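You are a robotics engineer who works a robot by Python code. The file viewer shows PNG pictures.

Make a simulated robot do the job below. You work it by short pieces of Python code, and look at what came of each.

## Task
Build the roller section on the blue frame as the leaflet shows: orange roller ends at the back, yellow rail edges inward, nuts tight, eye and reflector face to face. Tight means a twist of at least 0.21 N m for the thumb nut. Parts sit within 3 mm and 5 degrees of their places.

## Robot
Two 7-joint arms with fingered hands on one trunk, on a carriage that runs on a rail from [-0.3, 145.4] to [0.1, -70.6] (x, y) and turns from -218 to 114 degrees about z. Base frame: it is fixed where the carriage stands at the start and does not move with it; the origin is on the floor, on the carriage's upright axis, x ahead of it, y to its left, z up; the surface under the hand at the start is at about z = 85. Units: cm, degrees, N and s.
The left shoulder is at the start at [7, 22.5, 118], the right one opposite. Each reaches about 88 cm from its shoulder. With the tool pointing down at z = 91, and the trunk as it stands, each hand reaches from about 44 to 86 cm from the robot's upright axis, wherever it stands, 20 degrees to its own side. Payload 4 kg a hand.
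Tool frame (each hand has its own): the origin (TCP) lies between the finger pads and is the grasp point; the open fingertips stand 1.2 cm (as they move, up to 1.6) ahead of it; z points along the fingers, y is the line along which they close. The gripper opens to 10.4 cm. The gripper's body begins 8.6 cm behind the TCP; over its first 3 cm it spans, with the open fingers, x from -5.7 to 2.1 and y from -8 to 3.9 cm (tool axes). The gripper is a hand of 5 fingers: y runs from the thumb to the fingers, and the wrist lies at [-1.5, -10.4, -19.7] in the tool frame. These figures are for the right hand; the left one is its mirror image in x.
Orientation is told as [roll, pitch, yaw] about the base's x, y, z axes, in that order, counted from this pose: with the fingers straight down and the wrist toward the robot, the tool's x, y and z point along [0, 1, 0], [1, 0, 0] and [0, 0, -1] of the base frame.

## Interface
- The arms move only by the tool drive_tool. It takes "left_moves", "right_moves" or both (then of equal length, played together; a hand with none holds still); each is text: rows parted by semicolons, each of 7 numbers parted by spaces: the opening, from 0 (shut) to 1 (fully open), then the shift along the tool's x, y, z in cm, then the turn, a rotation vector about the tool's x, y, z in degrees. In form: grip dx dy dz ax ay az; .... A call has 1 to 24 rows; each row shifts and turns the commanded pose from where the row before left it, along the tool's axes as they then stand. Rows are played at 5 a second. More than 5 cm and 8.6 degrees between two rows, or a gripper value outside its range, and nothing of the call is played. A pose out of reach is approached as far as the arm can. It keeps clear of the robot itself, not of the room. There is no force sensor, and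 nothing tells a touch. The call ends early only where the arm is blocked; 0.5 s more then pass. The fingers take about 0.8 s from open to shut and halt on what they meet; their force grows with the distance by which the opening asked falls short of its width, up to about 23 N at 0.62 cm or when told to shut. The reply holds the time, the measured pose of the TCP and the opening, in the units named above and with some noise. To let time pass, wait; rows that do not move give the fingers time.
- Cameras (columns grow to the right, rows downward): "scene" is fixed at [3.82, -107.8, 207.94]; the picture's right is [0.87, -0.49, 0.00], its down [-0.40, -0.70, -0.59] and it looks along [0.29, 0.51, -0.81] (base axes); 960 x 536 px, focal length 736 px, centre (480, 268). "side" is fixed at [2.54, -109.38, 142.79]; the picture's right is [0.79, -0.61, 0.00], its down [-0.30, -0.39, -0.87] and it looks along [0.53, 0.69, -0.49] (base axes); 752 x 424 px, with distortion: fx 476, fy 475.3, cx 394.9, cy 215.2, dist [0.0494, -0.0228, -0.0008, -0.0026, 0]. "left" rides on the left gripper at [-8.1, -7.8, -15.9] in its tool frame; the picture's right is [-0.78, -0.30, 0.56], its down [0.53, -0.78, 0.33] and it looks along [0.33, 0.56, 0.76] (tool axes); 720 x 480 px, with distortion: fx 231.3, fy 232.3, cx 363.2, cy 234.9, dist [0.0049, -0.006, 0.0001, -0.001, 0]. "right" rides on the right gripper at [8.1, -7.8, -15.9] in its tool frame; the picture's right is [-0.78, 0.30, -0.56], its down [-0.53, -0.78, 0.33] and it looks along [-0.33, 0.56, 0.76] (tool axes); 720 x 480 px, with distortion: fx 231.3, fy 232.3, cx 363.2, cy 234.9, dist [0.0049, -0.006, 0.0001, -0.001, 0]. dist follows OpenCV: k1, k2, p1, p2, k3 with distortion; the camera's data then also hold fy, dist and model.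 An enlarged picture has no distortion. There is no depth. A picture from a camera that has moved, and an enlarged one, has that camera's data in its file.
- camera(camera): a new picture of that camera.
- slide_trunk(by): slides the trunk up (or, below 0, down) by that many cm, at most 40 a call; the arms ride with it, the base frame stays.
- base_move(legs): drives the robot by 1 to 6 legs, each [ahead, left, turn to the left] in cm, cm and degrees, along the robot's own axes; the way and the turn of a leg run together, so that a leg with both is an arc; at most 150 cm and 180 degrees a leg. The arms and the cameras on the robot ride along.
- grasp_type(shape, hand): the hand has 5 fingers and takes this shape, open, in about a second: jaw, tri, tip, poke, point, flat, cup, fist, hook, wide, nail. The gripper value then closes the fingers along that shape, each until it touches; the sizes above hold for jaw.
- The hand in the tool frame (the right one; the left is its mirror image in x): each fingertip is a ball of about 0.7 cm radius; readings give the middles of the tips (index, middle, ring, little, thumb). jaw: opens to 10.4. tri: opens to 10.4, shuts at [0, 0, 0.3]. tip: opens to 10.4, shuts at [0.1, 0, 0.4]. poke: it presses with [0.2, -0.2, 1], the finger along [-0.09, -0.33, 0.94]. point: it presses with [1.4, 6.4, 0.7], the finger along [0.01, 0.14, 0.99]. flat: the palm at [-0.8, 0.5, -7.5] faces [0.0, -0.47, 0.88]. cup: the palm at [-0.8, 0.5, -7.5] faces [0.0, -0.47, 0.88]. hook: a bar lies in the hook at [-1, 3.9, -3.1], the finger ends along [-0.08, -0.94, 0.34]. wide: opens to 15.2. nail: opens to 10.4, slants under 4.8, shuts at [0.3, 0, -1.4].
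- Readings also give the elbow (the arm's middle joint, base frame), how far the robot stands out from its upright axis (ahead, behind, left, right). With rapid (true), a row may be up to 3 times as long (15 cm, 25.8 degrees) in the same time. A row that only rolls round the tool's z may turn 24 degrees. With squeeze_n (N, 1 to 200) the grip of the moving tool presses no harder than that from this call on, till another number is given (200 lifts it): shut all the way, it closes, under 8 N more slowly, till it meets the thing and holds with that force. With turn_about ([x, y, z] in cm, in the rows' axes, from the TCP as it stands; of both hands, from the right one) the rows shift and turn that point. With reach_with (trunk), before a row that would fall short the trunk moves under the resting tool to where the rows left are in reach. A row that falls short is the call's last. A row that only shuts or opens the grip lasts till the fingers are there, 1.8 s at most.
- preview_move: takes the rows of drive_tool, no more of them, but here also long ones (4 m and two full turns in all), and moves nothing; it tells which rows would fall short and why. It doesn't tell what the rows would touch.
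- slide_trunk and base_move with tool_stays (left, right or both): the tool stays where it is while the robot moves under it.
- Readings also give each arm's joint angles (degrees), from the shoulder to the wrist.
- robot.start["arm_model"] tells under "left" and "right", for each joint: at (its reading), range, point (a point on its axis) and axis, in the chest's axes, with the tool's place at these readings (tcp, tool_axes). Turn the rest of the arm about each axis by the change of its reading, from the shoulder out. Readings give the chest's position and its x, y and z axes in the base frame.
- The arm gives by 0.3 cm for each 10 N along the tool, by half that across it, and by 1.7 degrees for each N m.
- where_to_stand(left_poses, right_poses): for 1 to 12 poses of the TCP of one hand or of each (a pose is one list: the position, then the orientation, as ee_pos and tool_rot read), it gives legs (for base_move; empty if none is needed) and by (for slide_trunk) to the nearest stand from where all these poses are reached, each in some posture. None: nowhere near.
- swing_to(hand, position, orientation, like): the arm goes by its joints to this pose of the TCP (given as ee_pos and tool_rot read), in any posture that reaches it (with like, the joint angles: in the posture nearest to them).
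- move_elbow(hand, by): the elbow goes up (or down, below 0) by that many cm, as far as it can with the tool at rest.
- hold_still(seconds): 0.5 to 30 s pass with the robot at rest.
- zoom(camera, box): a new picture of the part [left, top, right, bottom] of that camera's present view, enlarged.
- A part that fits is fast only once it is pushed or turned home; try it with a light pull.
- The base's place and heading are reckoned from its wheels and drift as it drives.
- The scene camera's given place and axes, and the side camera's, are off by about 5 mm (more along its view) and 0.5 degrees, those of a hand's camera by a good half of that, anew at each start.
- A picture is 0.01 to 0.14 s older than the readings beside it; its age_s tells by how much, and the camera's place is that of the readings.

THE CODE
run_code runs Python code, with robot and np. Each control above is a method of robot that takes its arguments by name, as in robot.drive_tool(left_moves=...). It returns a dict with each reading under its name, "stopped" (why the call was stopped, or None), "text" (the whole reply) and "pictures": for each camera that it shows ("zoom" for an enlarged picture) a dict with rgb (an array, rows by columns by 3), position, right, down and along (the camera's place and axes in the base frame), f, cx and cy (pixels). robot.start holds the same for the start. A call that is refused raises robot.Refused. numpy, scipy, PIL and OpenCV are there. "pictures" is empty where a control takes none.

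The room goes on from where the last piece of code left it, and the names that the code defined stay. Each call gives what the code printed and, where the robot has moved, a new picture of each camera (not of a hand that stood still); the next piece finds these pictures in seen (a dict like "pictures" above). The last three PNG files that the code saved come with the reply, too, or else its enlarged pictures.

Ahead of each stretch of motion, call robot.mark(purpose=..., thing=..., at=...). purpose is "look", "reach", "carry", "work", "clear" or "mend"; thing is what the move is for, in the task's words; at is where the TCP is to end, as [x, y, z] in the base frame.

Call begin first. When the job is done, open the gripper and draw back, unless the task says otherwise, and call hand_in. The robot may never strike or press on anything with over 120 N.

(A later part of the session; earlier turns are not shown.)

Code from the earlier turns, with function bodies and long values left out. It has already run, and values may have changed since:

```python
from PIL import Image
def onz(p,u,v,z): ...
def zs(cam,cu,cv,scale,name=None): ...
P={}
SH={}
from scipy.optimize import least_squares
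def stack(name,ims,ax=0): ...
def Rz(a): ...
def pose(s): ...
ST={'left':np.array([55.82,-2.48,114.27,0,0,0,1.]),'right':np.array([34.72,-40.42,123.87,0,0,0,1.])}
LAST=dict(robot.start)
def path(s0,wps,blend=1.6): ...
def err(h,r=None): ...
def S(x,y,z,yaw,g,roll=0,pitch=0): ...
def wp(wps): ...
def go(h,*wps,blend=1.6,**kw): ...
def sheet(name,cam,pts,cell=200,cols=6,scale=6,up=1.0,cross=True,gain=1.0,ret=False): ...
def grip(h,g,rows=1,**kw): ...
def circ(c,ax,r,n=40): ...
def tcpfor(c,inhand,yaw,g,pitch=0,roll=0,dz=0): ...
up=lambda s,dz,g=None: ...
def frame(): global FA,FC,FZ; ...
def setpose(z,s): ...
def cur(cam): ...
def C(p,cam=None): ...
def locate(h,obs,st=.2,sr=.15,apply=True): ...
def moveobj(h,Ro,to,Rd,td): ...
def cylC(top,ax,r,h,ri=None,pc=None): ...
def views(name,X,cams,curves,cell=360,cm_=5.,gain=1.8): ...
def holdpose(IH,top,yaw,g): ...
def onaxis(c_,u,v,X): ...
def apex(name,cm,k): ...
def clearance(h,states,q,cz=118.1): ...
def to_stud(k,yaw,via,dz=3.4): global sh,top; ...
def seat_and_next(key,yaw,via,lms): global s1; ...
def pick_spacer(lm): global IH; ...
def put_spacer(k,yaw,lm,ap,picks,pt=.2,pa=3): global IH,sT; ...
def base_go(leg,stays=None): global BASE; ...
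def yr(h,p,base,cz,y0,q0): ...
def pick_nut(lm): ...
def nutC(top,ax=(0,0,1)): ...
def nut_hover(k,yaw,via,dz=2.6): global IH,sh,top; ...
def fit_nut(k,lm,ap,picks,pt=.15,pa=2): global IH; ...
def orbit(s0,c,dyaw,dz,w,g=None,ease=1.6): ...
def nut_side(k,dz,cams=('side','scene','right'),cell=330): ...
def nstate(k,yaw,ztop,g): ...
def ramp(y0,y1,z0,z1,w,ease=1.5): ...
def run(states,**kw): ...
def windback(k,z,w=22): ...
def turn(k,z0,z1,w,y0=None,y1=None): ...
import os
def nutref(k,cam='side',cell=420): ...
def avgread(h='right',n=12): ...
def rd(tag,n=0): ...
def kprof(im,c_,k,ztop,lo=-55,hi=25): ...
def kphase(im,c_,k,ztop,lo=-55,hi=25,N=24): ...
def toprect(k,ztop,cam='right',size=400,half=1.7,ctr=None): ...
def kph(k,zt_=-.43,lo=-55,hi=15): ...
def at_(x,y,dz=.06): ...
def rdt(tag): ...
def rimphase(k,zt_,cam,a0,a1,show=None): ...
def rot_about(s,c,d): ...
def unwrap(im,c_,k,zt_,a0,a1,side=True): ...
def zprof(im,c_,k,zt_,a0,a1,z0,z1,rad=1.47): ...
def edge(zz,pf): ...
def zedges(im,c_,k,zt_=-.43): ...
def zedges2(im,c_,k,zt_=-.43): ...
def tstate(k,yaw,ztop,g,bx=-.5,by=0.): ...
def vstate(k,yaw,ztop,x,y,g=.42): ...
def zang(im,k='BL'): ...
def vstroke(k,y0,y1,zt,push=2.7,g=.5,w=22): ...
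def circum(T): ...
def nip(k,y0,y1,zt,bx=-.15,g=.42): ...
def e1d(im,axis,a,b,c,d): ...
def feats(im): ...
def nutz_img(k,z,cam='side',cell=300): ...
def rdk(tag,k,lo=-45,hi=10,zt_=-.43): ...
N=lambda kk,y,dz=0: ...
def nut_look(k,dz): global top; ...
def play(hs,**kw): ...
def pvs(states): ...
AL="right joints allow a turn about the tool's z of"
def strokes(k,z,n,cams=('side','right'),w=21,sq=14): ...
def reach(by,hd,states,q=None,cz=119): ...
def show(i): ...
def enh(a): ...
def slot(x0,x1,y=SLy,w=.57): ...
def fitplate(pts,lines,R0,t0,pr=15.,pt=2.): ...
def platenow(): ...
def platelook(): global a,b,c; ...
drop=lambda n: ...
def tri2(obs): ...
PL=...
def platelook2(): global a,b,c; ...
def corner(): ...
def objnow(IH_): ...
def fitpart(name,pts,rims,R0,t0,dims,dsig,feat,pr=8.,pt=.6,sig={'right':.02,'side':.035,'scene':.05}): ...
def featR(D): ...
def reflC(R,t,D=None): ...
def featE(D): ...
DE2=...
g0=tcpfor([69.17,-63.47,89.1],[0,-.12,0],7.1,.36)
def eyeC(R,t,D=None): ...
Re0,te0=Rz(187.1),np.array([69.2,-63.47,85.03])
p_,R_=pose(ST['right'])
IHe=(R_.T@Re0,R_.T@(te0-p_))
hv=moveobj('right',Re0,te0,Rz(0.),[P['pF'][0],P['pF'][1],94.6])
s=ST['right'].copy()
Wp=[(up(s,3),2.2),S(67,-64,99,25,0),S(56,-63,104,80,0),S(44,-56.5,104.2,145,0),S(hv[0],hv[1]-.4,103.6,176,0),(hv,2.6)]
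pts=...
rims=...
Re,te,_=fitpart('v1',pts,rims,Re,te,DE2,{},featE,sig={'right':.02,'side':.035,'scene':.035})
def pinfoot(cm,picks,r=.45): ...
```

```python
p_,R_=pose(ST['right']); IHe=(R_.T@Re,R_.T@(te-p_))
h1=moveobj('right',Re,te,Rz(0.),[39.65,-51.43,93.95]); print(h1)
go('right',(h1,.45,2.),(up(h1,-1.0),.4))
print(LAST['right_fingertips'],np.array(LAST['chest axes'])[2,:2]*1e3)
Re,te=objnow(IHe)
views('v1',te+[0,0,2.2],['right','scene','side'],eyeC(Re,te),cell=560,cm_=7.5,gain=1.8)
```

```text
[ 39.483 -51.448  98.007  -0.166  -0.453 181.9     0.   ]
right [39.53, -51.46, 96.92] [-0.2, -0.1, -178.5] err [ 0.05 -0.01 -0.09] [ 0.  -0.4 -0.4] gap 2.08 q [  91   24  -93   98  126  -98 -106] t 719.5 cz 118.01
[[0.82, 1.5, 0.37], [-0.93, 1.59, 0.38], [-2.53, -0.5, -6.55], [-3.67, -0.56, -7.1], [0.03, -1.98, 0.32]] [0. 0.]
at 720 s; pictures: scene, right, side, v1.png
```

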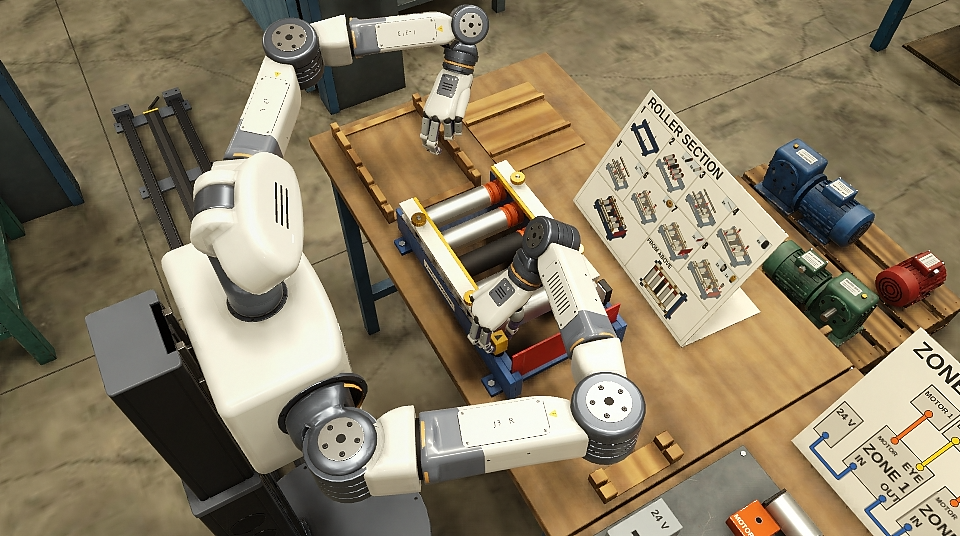

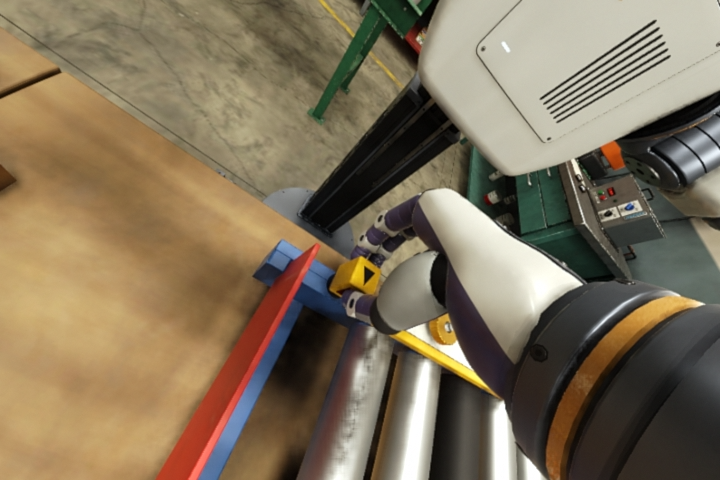

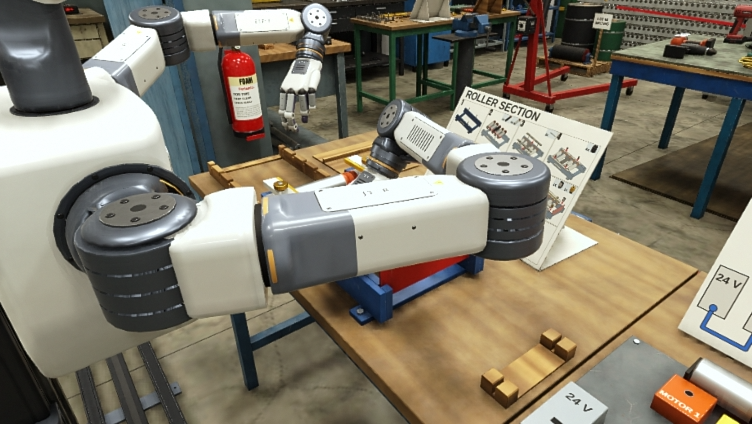

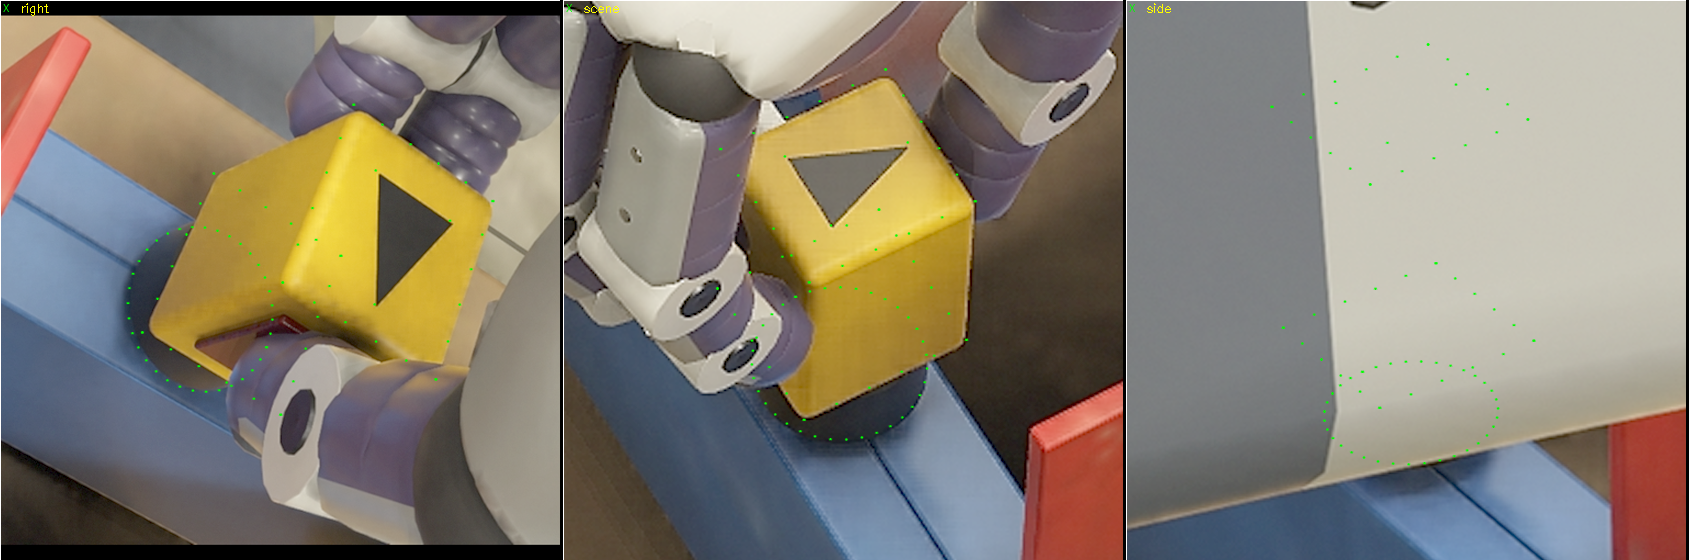

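```python
robot.mark(purpose='work',thing='eye',at=[39.5,-51.45,96.6])
s=ST['right'].copy()
go('right',(up(s,-.85),.35))
print(LAST['right_fingertips'],np.array(LAST['chest axes'])[2,:2]*1e3)
cmd=ST['right'].copy(); ST['right'][2]+=max(0,err('right')[0][2])
Re,te=objnow(IHe); print(te)
sheet('lm','right',['sFR'],cell=300,cols=4,up=1.5)
views('v1',te+[0,0,2.4],['right','scene'],[],cell=640,cm_=7.,gain=1.8)
```

```text
right [39.48, -51.4, 96.57] [-0.3, 0.0, -178.5] err [-0.    0.05  0.41] [ 0.1 -0.4 -0.4] gap 2.12 q [  90   24  -94   98  125  -97 -107] t 720.7 cz 118.41
[[0.81, 1.56, 0.3], [-0.93, 1.59, 0.38], [-2.52, -0.39, -6.57], [-3.67, -0.56, -7.1], [0.03, -1.98, 0.32]] [-0.8  0. ]
[ 39.65  -51.43   92.513]
at 721 s; pictures: scene, right, side, lm.png, v1.png
```

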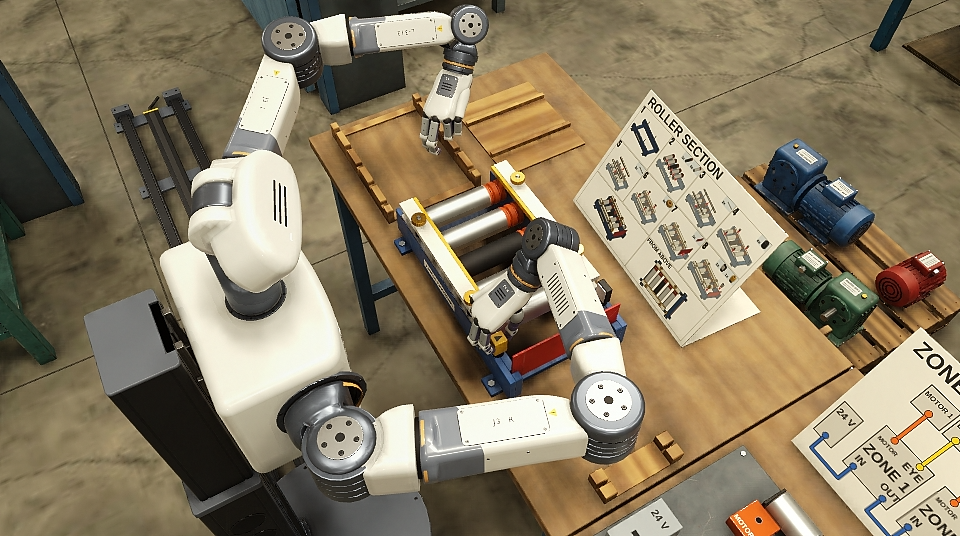

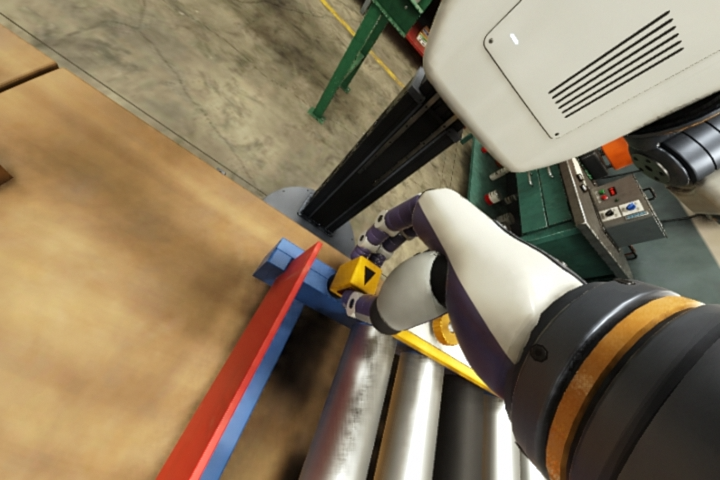

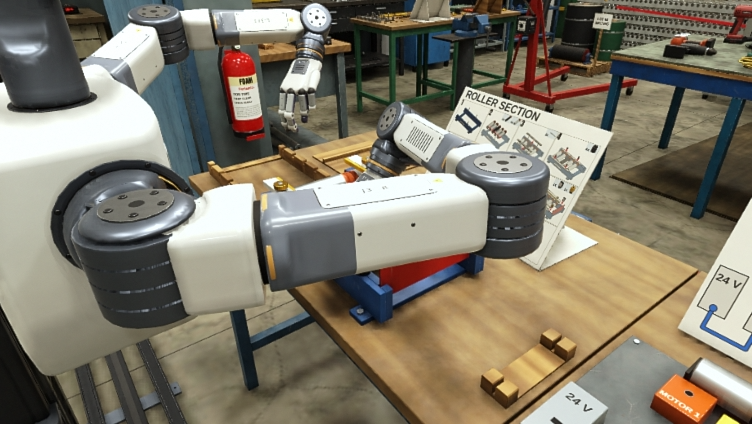

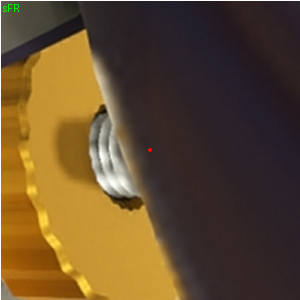

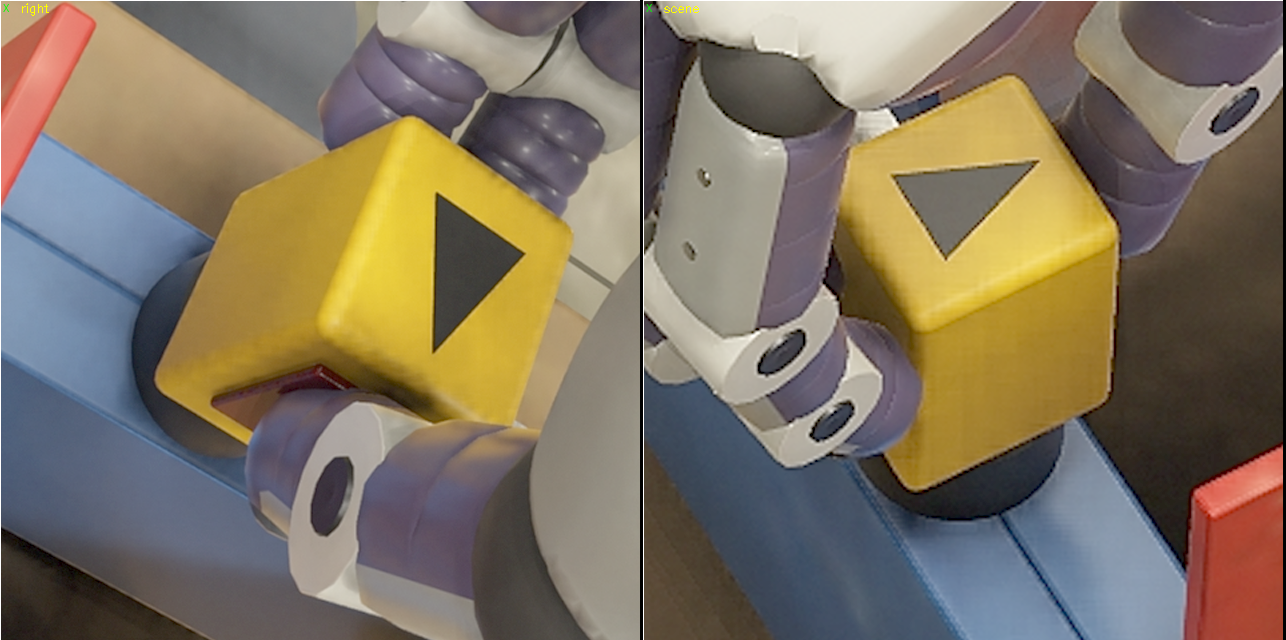

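```python
pts=[('right','Tfm',321,328),('right','Tbm',411,113),('right','Tbp',577,231),('right','Bfm',152,383),('right','Bbm',239,194),('right','tip',433,353),('right','am',436,192),('right','ap',526,254),
     ('scene','Tfp',1015,72),('scene','Tfm',1121,229),('scene','Tbm',922,330),('scene','Bfm',1111,402),('scene','Bbm',912,495),('scene','tip',1041,160),('scene','ap',891,174),('scene','am',945,260)]
rims=[('right','b',132,350),('right','b',145,405),('right','b',180,443),('right','b',225,457),('right','b',150,290),('right','b',190,258),
      ('scene','b',880,490),('scene','b',920,514),('scene','b',970,520),('scene','b',1020,505),('scene','b',1055,470)]
Re,te,_=fitpart('v1',pts,rims,Re,te,DE2,{},featE,sig={'right':.02,'side':.035,'scene':.035})
cs=SH['v1scene']['cells']['X']; cr=SH['v1right']['cells']['X']
for c_,u in ((cs,[(1041,160),(891,174),(945,260)]),(cr,[(433,353),(526,254),(436,192)])):
    q=[onz(C(c_),*p,97.5) for p in u]; d=q[0]-(q[1]+q[2])/2; print('arrow az',np.degrees(np.arctan2(d[1],d[0])).round(2))
print('seam az', [(lambda d:np.degrees(np.arctan2(d[1],d[0])).round(2))(onz(C(c_),*u1,FZ)-onz(C(c_),*u0,FZ)) for c_,u0,u1 in ((cs,(1082,638),(1002,520)),(cr,(0,213),(140,300)))])
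```

```text
t [ 39.61 -51.41  92.58] axis [0.008 0.005 1.   ] azx -0.58 sd [0.01 0.01 0.02 0.2  0.2  0.4 ] {'L': np.float64(1.26), 'W': np.float64(1.17), 'ox': np.float64(0.0), 'H0': np.float64(1.3), 'H1': np.float64(4.9), 'Ha': np.float64(4.99), 'r': np.float64(1.19), 'a1': np.float64(0.92), 'a0': np.float64(-0.6), 'aw': np.float64(0.61)} res [-0.01 -0.   -0.03  0.   -0.01 -0.01 -0.    0.04 -0.03  0.    0.01  0.01 -0.01  0.   -0.01  0.01 -0.01 -0.06  0.01 -0.01 -0.04 -0.06 -0.01 -0.02 -0.02  0.
 -0.01 -0.05 -0.01 -0.03  0.01 -0.05 -0.01 -0.   -0.    0.   -0.    0.02 -0.03 -0.01 -0.    0.02  0.04]
arrow az -1.18
arrow az -1.06
seam az [np.float64(90.63), np.float64(89.68)]
at 721 s; pictures: none, as the robot has not moved
```

```python
robot.mark(purpose='clear',thing='eye',at=[42,-74,110])
ST['right']=cmd.copy(); s=cmd.copy(); s[5]+=.8
run([up(s,.38,0),up(s,.45,.42)],rep=False)
s=ST['right'].copy()
pr_=path(s,wp([(up(s,4.5),2.),S(40.5,-58,107,165,.8),S(42,-74,110,125,1.)]),1.6)
sl=ST['left'].copy(); el=sl.copy(); el[:3]=[43,-3,112]; el[6]=1.
n=len(pr_); f=lambda t:t*t*(3-2*t)
pl_=[sl+(el-sl)*f((i+1)/n) for i in range(n)]
play({'right':pr_,'left':pl_})
```

```text
right [41.93, -73.91, 109.98] [0.2, -0.2, 124.6] err [-0.07  0.09 -0.02] [ 0.1  0.3 -0.4] gap 10.39 q [ 105   66  -89   99  136 -101  -82] t 725.1 cz 118.03
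left [43.07, -2.85, 111.95] [0.1, -0.2, -142.6] err [ 0.07  0.15 -0.05] [-0.2  0.1  0.1] gap 10.15 q [ 136   60 -135   79  -39  115   55] t 725.1 cz 118.03
at 725 s; pictures: scene, right, left, side
```

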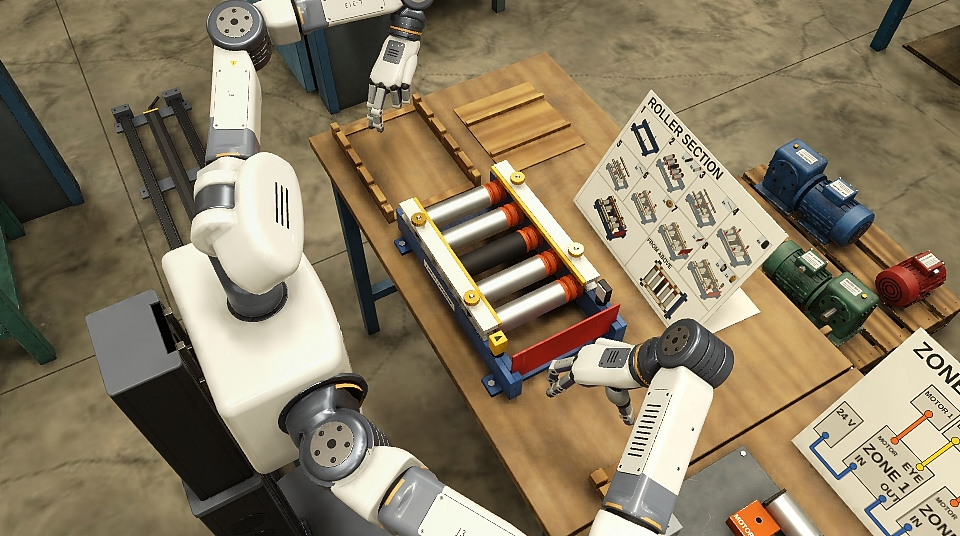

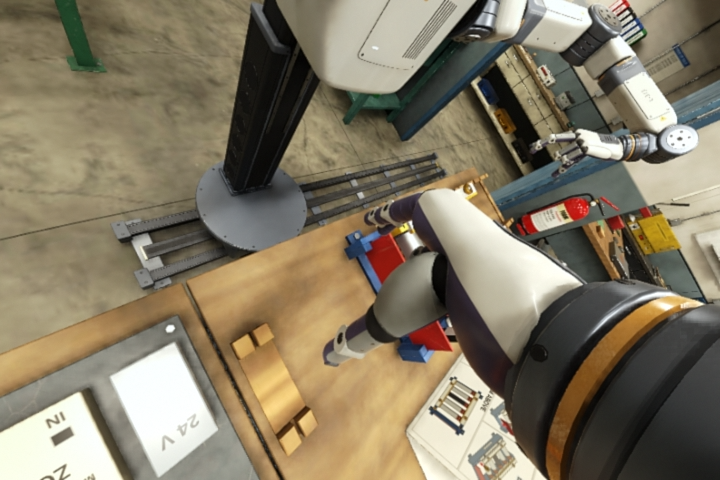

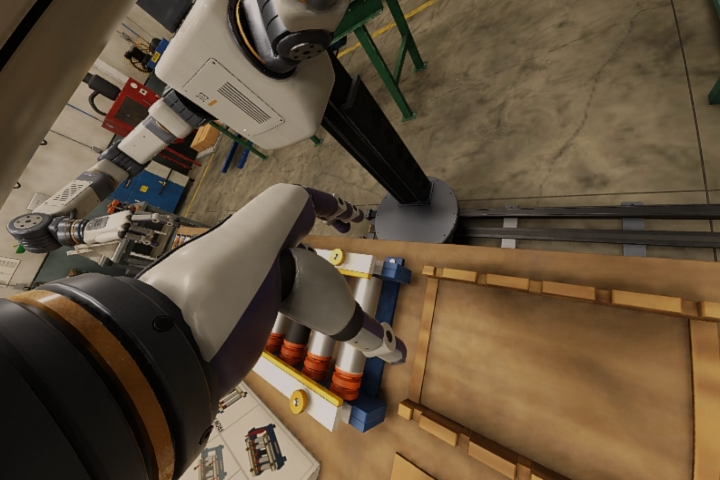

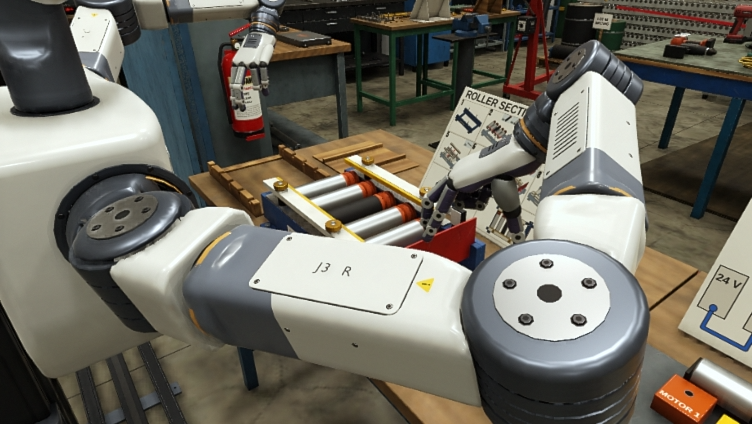

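```python
z=zs('scene',515,280,2.1); stack('f1',[z['rgb']],1)
def plC():
    R,t=np.eye(3),np.array([51.05,-56.14,93.77]); q=np.array([PL[n] for n in ('FT','BT','BTf','FTf','FT')])
    return [np.vstack([np.linspace(q[i],q[i+1],24 if i%2==0 else 2) for i in range(4)])+t]
views('va',[39.63,-52.5,95],['scene'],eyeC(Rz(0),np.array([39.63,-51.41,92.55]))+plC(),cell=560,cm_=9,gain=1.6); A_=np.array(Image.open('va.png')); os.remove('va.png')
views('vb',[62.44,-52.5,95],['scene'],reflC(Rz(90),np.array([62.42,-51.39,92.55]))+plC(),cell=560,cm_=9,gain=2.); B_=np.array(Image.open('vb.png')); os.remove('vb.png')
stack('f2',[A_,B_],1)
ims=[]
for n in ['sFL','sFR','sBL','sBR']:
    views('vc',P[n]-[0,0,2],['scene'],[],cell=330,cm_=9,gain=1.6); ims.append(np.array(Image.open('vc.png'))); os.remove('vc.png')
stack('f3',ims,1)
print({n:kph(n,lo=-45,hi=5)[0] for n in ['FR']})
```

```text
{'FR': np.float64(-7.41)}
at 725 s; pictures: f1.png, f2.png, f3.png
```

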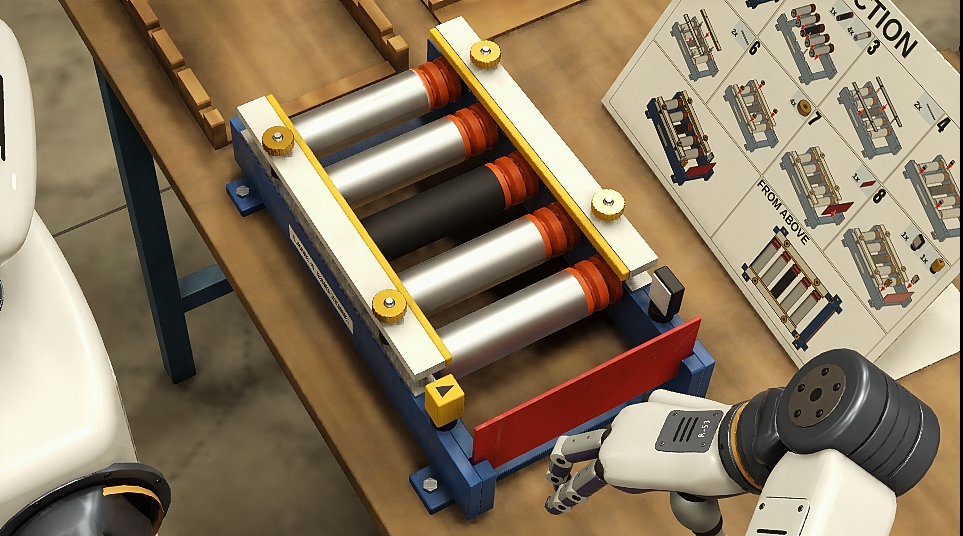

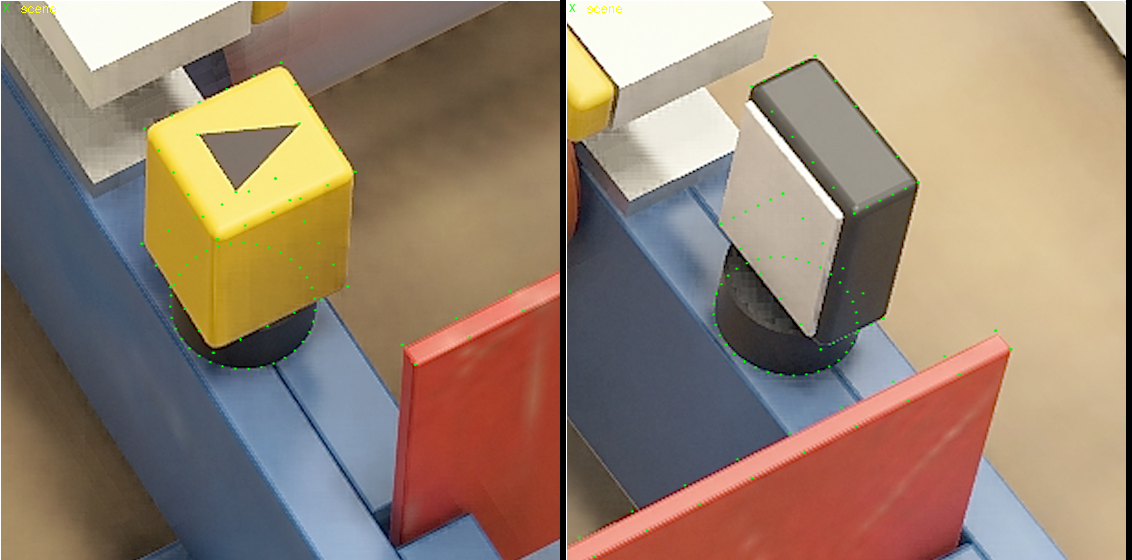

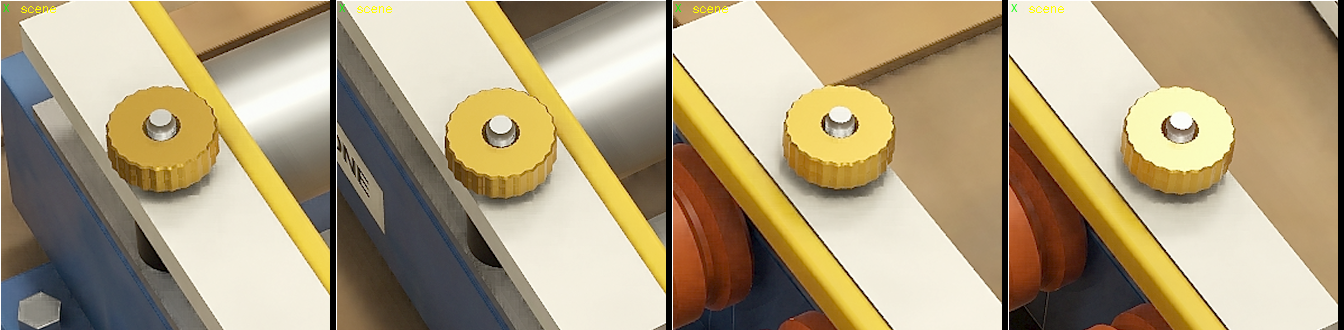

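```python
for i in list(range(140,184))+list(range(243,256)):
    try: show(i)
    except Exception as e: print(i,e)
```

```text
140 354.7 [62.13, -20.92, 97.99] [0.4, 0.0, -56.2] [[0.76, 0.97, 0.26], [-0.8, 0.48, 0.07], [-1.06, 0.02, -0.44]] 1.5 [-1.7 -2.7]
141 356.1 [62.54, -20.05, 97.82] [0.4, 0.1, -55.6] [[0.86, 2.95, 0.38], [-0.88, 2.93, 0.43], [0.02, -3.01, 0.26]] 3.04 [0.2 0.3]
142 357.5 [60.42, -19.12, 97.91] [0.4, -0.1, -56.1] [[0.75, 3.62, 0.54], [-0.88, 2.93, 0.43], [0.02, -3.01, 0.26]] 3.44 [ 0. -1.]
143 358.5 [59.9, -19.26, 97.91] [0.4, -0.2, -56.2] [[0.93, 3.47, 0.42], [-0.88, 2.93, 0.43], [0.02, -3.01, 0.26]] 3.3 [ 0.  -1.1]
144 359.8 [60.05, -18.64, 97.79] [0.2, -0.4, -68.3] [[0.73, 3.45, 0.42], [-0.88, 2.93, 0.43], [0.02, -3.01, 0.26]] 3.29 [ 0.  -2.7]
145 362.1 [62.53, -20.18, 97.86] [0.3, -0.3, -55.7] [[0.88, 2.92, 0.37], [-0.88, 2.93, 0.43], [0.02, -3.01, 0.26]] 3.03 [-0.1  0. ]
146 364.6 [62.6, -19.72, 97.93] [0.4, -0.2, -23.8] [[0.84, 1.19, 0.23], [-0.9, 1.71, 0.45], [0.1, -1.62, 0.25]] 1.74 [0.  0.1]
147 366.0 [63.16, -19.74, 97.92] [0.5, -0.1, -45.3] [[0.75, 0.51, 0.16], [-0.97, 1.28, 0.41], [1.2, 0.13, -0.19]] 4.44 [2. 1.]
148 368.6 [61.51, -19.95, 98.04] [0.2, -0.2, -19.7] [[0.9, 2.86, 0.38], [-0.92, 2.94, 0.42], [0.02, -2.97, 0.34]] 3.01 [0.  0.2]
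149 370.2 [60.85, -19.41, 97.96] [0.5, -0.6, -35.7] [[1.11, 3.54, 0.37], [-0.93, 3.28, 0.47], [0.02, -2.97, 0.34]] 3.3 [ 3.1 -0.7]
150 371.2 [61.21, -19.34, 97.96] [0.4, -0.5, -42.9] [[0.9, 3.16, 0.35], [-0.84, 2.74, 0.47], [0.02, -2.97, 0.34]] 3.11 [ 3.6 -1.6]
151 372.0 [61.54, -19.37, 97.92] [0.7, -0.7, -50.0] [[1.0, 2.93, 0.48], [-0.84, 2.74, 0.47], [0.02, -2.97, 0.34]] 2.99 [ 3.6 -1.9]
152 372.7 [61.7, -19.22, 97.89] [0.8, -0.5, -56.8] [[0.87, 2.94, 0.42], [-0.84, 2.74, 0.47], [0.02, -2.97, 0.34]] 2.99 [ 3.8 -2. ]
153 374.1 [62.58, -20.26, 98.01] [0.2, 0.3, -85.7] [[0.51, 1.83, 0.24], [-0.91, 2.69, 0.42], [0.02, -2.97, 0.34]] 3.17 [ 0.8 -0.4]
154 376.9 [61.54, -21.02, 98.12] [0.1, -0.4, 46.4] [[0.83, 3.21, 0.41], [-0.89, 3.29, 0.43], [0.03, -3.44, 0.24]] 3.41 [-0.1  0. ]
155 379.3 [62.27, -20.25, 97.99] [0.3, 0.0, -55.4] [[0.7, 2.81, 0.38], [-0.79, 3.12, 0.37], [0.03, -3.44, 0.24]] 3.32 [0.1 0.1]
156 380.7 [62.37, -20.1, 98.1] [0.3, -0.3, -19.6] [[0.91, 2.88, 0.33], [-0.82, 2.8, 0.42], [-0.04, -2.96, 0.28]] 2.97 [0.  0.2]
157 383.5 [62.46, -20.21, 97.94] [0.5, -0.1, -55.5] [[0.9, 2.87, 0.36], [-0.93, 2.88, 0.45], [-0.08, -3.04, 0.25]] 3.03 [0.1 0. ]
158 385.8 [62.52, -20.26, 97.88] [0.6, -0.1, -55.5] [[0.9, 2.87, 0.36], [-0.93, 2.88, 0.45], [0.0, -3.01, 0.3]] 3.01 [0.3 0.1]
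159 389.4 [62.39, -20.11, 97.87] [0.5, -0.3, -54.9] [[0.99, 1.26, 0.49], [-0.91, 1.24, 0.42], [-0.52, -1.5, 0.22]] 1.59 [ 0.1 -0.2]
160 390.9 [62.26, -20.12, 97.97] [0.4, 0.0, -55.7] [[0.86, 2.9, 0.52], [-0.89, 2.92, 0.49], [-0.02, -2.97, 0.32]] 3.01 [0. 0.]
161 393.9 [56.88, -40.95, 103.38] [0.0, -0.4, 23.4] [[0.91, 2.92, 0.39], [-0.89, 2.92, 0.49], [-0.02, -2.97, 0.32]] 3.01 [ 0.  -0.1]
162 396.9 [50.87, -61.78, 88.69] [-0.4, -0.1, 100.4] [[0.91, 2.92, 0.39], [-0.89, 2.92, 0.49], [-0.02, -2.97, 0.32]] 3.01 [-0.1  0.1]
163 398.0 [50.62, -61.73, 86.64] [0.1, -0.5, 100.4] [[0.91, 2.92, 0.39], [-0.89, 2.92, 0.49], [-0.02, -2.97, 0.32]] 3.01 [-0.1  0. ]
164 399.5 [50.64, -61.67, 86.45] [0.1, -0.4, 99.8] [[0.91, 1.72, 0.37], [-0.91, 1.88, 0.44], [0.08, -2.1, 0.35]] 2.07 [0. 0.]
165 402.7 [62.46, -41.81, 101.16] [0.2, 0.0, 119.8] [[0.95, 1.69, 0.44], [-0.91, 1.88, 0.44], [-0.01, -1.94, 0.33]] 1.99 [0.1 0.1]
166 404.5 [62.34, -41.91, 98.61] [-1.9, -1.4, 120.0] [[0.95, 1.69, 0.44], [-0.96, 1.9, 0.36], [0.04, -1.89, 0.37]] 1.98 [-0.3  0.7]
167 407.6 [62.73, -41.92, 98.53] [-2.1, -1.1, -110.4] [[0.85, 1.56, 0.41], [-0.86, 1.72, 0.37], [-0.14, -2.02, 0.24]] 1.93 [-0.5  0.4]
168 413.3 [62.44, -41.9, 98.55] [-0.1, -0.2, 119.5] [[0.93, 1.82, 0.5], [-0.92, 1.97, 0.42], [-0.09, -1.86, 0.32]] 2.0 [-0.2  0. ]
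169 416.4 [62.77, -41.78, 98.48] [0.1, -0.2, -110.1] [[0.8, 1.68, 0.35], [-0.94, 1.86, 0.38], [-0.13, -1.93, 0.27]] 1.96 [0.1 0.5]
170 422.0 [62.51, -41.91, 98.5] [0.0, -0.3, 119.9] [[0.86, 1.8, 0.42], [-0.86, 2.03, 0.36], [-0.05, -1.89, 0.3]] 2.01 [-0.1  0.1]
171 425.3 [62.66, -41.78, 98.45] [0.0, 0.1, -110.2] [[0.79, 1.65, 0.41], [-0.97, 1.94, 0.46], [-0.16, -1.85, 0.25]] 1.95 [0.  0.1]
172 430.8 [62.4, -41.86, 98.29] [-0.2, -0.4, 119.6] [[0.9, 1.77, 0.42], [-0.97, 1.94, 0.46], [-0.01, -1.96, 0.28]] 2.03 [-0.2  0.2]
173 434.1 [62.67, -41.71, 98.34] [0.0, 0.0, -110.4] [[0.87, 1.63, 0.35], [-0.89, 1.79, 0.39], [-0.06, -2.0, 0.17]] 1.97 [-0.2 -0.1]
174 439.7 [62.34, -41.83, 98.22] [-0.1, -0.2, 119.6] [[0.89, 1.82, 0.39], [-0.81, 2.01, 0.43], [0.06, -1.81, 0.23]] 1.97 [0. 0.]
175 442.9 [62.69, -41.62, 98.25] [-0.2, 0.2, -110.3] [[0.91, 1.71, 0.27], [-0.86, 1.89, 0.33], [0.06, -2.06, 0.22]] 2.04 [ 0.4 -0.2]
176 448.3 [62.48, -41.75, 98.31] [0.0, -0.1, 119.5] [[0.91, 1.86, 0.45], [-0.84, 1.82, 0.37], [0.04, -2.0, 0.32]] 2.02 [-0.1  0.2]
177 451.5 [62.69, -41.76, 98.07] [0.3, 0.0, -110.5] [[0.93, 1.74, 0.4], [-0.84, 1.82, 0.37], [-0.1, -1.97, 0.35]] 1.98 [-0.5  0.1]
178 457.1 [62.41, -41.71, 98.08] [0.0, -0.4, 119.8] [[0.93, 1.74, 0.4], [-0.84, 1.82, 0.37], [0.01, -2.02, 0.28]] 2.0 [0.  0.2]
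179 459.5 [62.84, -41.18, 98.01] [0.7, -0.3, -37.5] [[0.85, 1.25, 0.29], [-0.65, 2.01, 0.56], [0.41, -1.58, 0.24]] 1.97 [1.5 1.4]
180 461.7 [62.48, -41.56, 98.02] [0.1, 0.2, -17.1] [[0.92, 2.93, 0.27], [-0.89, 2.88, 0.41], [0.04, -3.03, 0.24]] 3.04 [0.  0.1]
181 464.4 [62.63, -41.52, 98.0] [-0.1, -0.1, -43.9] [[0.93, 1.53, 0.44], [-1.01, 1.83, 0.36], [-0.37, -1.97, 0.23]] 1.97 [0.1 0.3]
182 465.6 [63.27, -41.91, 97.91] [0.6, -0.2, -53.2] [[0.74, 0.96, 0.28], [-1.04, 1.28, 0.32], [1.38, 0.36, -0.42]] 2.38 [ 2.8 -0.6]
183 466.7 [62.54, -41.63, 101.02] [0.2, 0.3, -53.2] [[0.86, 2.9, 0.36], [-0.89, 2.87, 0.34], [-0.02, -3.1, 0.31]] 3.06 [0.1 0.1]
243 645.5 [39.82, -41.72, 98.22] [0.0, -0.2, -46.8] [[0.99, 1.58, 0.32], [-0.98, 1.69, 0.26], [-0.65, -1.93, 0.18]] 1.96 [-0.2  0.1]
244 646.4 [39.7, -41.77, 98.2] [0.0, -0.1, -52.6] [[0.9, 1.67, 0.36], [-0.98, 1.69, 0.26], [-0.39, -1.88, 0.27]] 1.92 [-0.4  0.1]
245 647.3 [40.03, -41.83, 98.14] [0.1, -0.1, -58.8] [[0.78, 1.38, 0.32], [-1.03, 1.61, 0.33], [1.58, -1.02, 0.01]] 2.06 [0.6 0.4]
246 649.3 [39.62, -41.8, 98.05] [-0.3, -0.1, -7.0] [[0.94, 2.94, 0.42], [-0.9, 2.88, 0.37], [0.1, -3.02, 0.34]] 3.04 [0.2 0.1]
247 651.2 [39.62, -41.63, 98.21] [-0.2, -0.1, -18.9] [[0.9, 1.66, 0.3], [-0.83, 1.84, 0.41], [-0.24, -1.86, 0.28]] 1.92 [-0.1  0.2]
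248 652.2 [39.66, -41.68, 98.21] [0.0, -0.2, -26.7] [[0.81, 1.64, 0.31], [-0.67, 1.72, 0.36], [-0.44, -1.94, 0.21]] 1.91 [-0.1 -0.2]
249 653.0 [39.56, -41.92, 98.15] [-0.2, -0.1, -34.5] [[0.88, 1.64, 0.32], [-0.96, 1.59, 0.34], [-0.44, -1.94, 0.21]] 1.92 [-0.1 -0.3]
250 653.8 [39.56, -41.93, 98.17] [-0.3, -0.2, -41.8] [[0.85, 1.71, 0.4], [-0.96, 1.59, 0.34], [0.57, -1.98, 0.33]] 1.96 [-0.2 -0.5]
251 655.0 [39.8, -41.85, 101.13] [-0.1, -0.2, -42.0] [[0.74, 2.91, 0.4], [-0.94, 2.83, 0.45], [0.08, -2.98, 0.3]] 2.99 [0.2 0. ]
252 659.1 [50.96, -79.58, 96.79] [-0.1, 0.1, 89.9] [[0.74, 2.91, 0.4], [-0.94, 2.83, 0.45], [-0.02, -3.08, 0.31]] 3.04 [-0.3  0.1]
253 660.4 [51.06, -79.64, 92.7] [0.0, 0.0, 89.9] [[1.0, 2.27, 0.37], [-0.8, 2.31, 0.36], [0.02, -2.26, 0.25]] 2.36 [-0.1  0. ]
254 662.5 [51.02, -79.61, 92.65] [-0.1, 0.0, 89.9] [[0.59, 0.35, 0.35], [-1.02, 0.4, 0.35], [0.0, -0.95, 0.31]] 0.92 [-0.2 -0.2]
255 664.2 [51.14, -79.65, 98.32] [0.0, 0.0, 89.9] [[1.22, 0.26, 0.23], [-1.07, 0.57, 0.42], [0.0, -0.95, 0.31]] 1.17 [ 0.1 -0.2]
at 725 s; pictures: none, as the robot has not moved
```

```python
a0=robot.start['pictures']['scene']['rgb']; a1=cur('scene')['rgb']
stack('fin',[a0,a1],0)
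```

```text
at 725 s; pictures: fin.png
```

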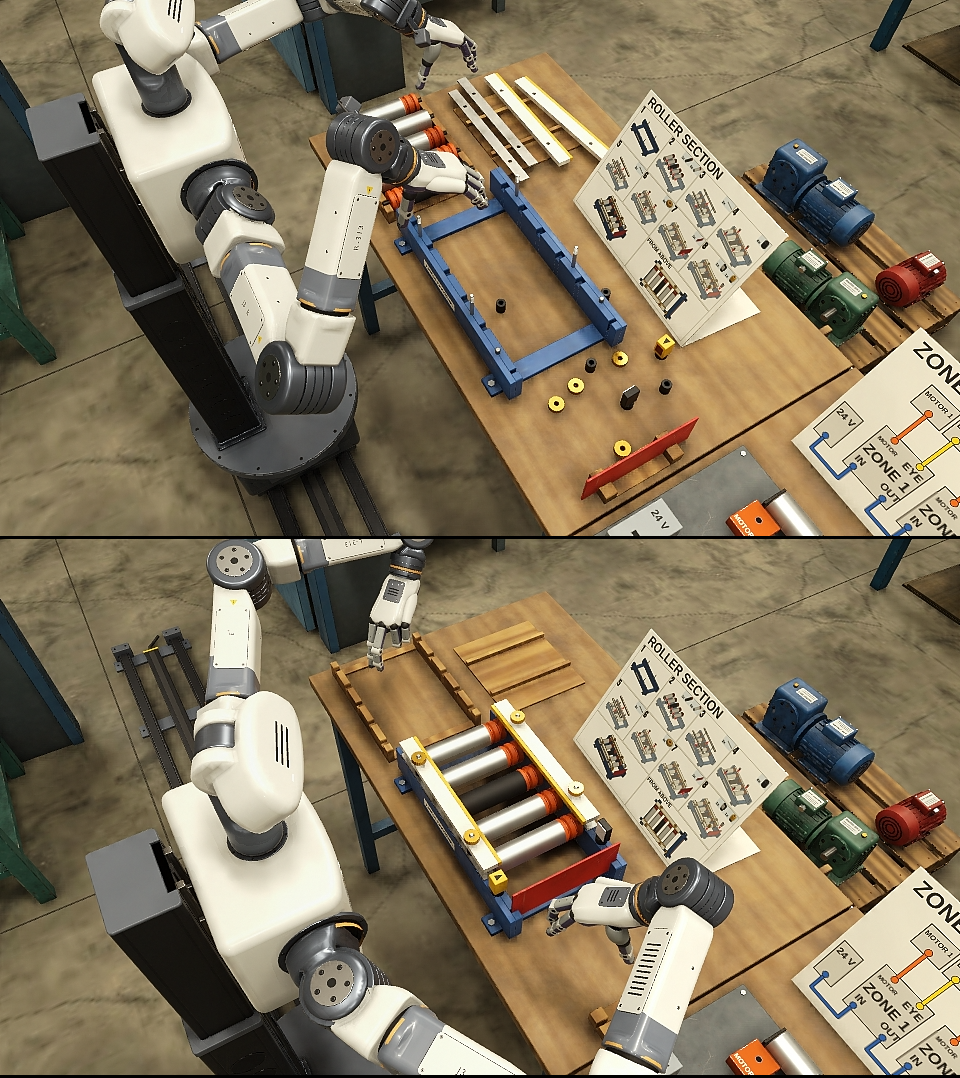

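Request:
hand_in()

```text
Handed in.
```

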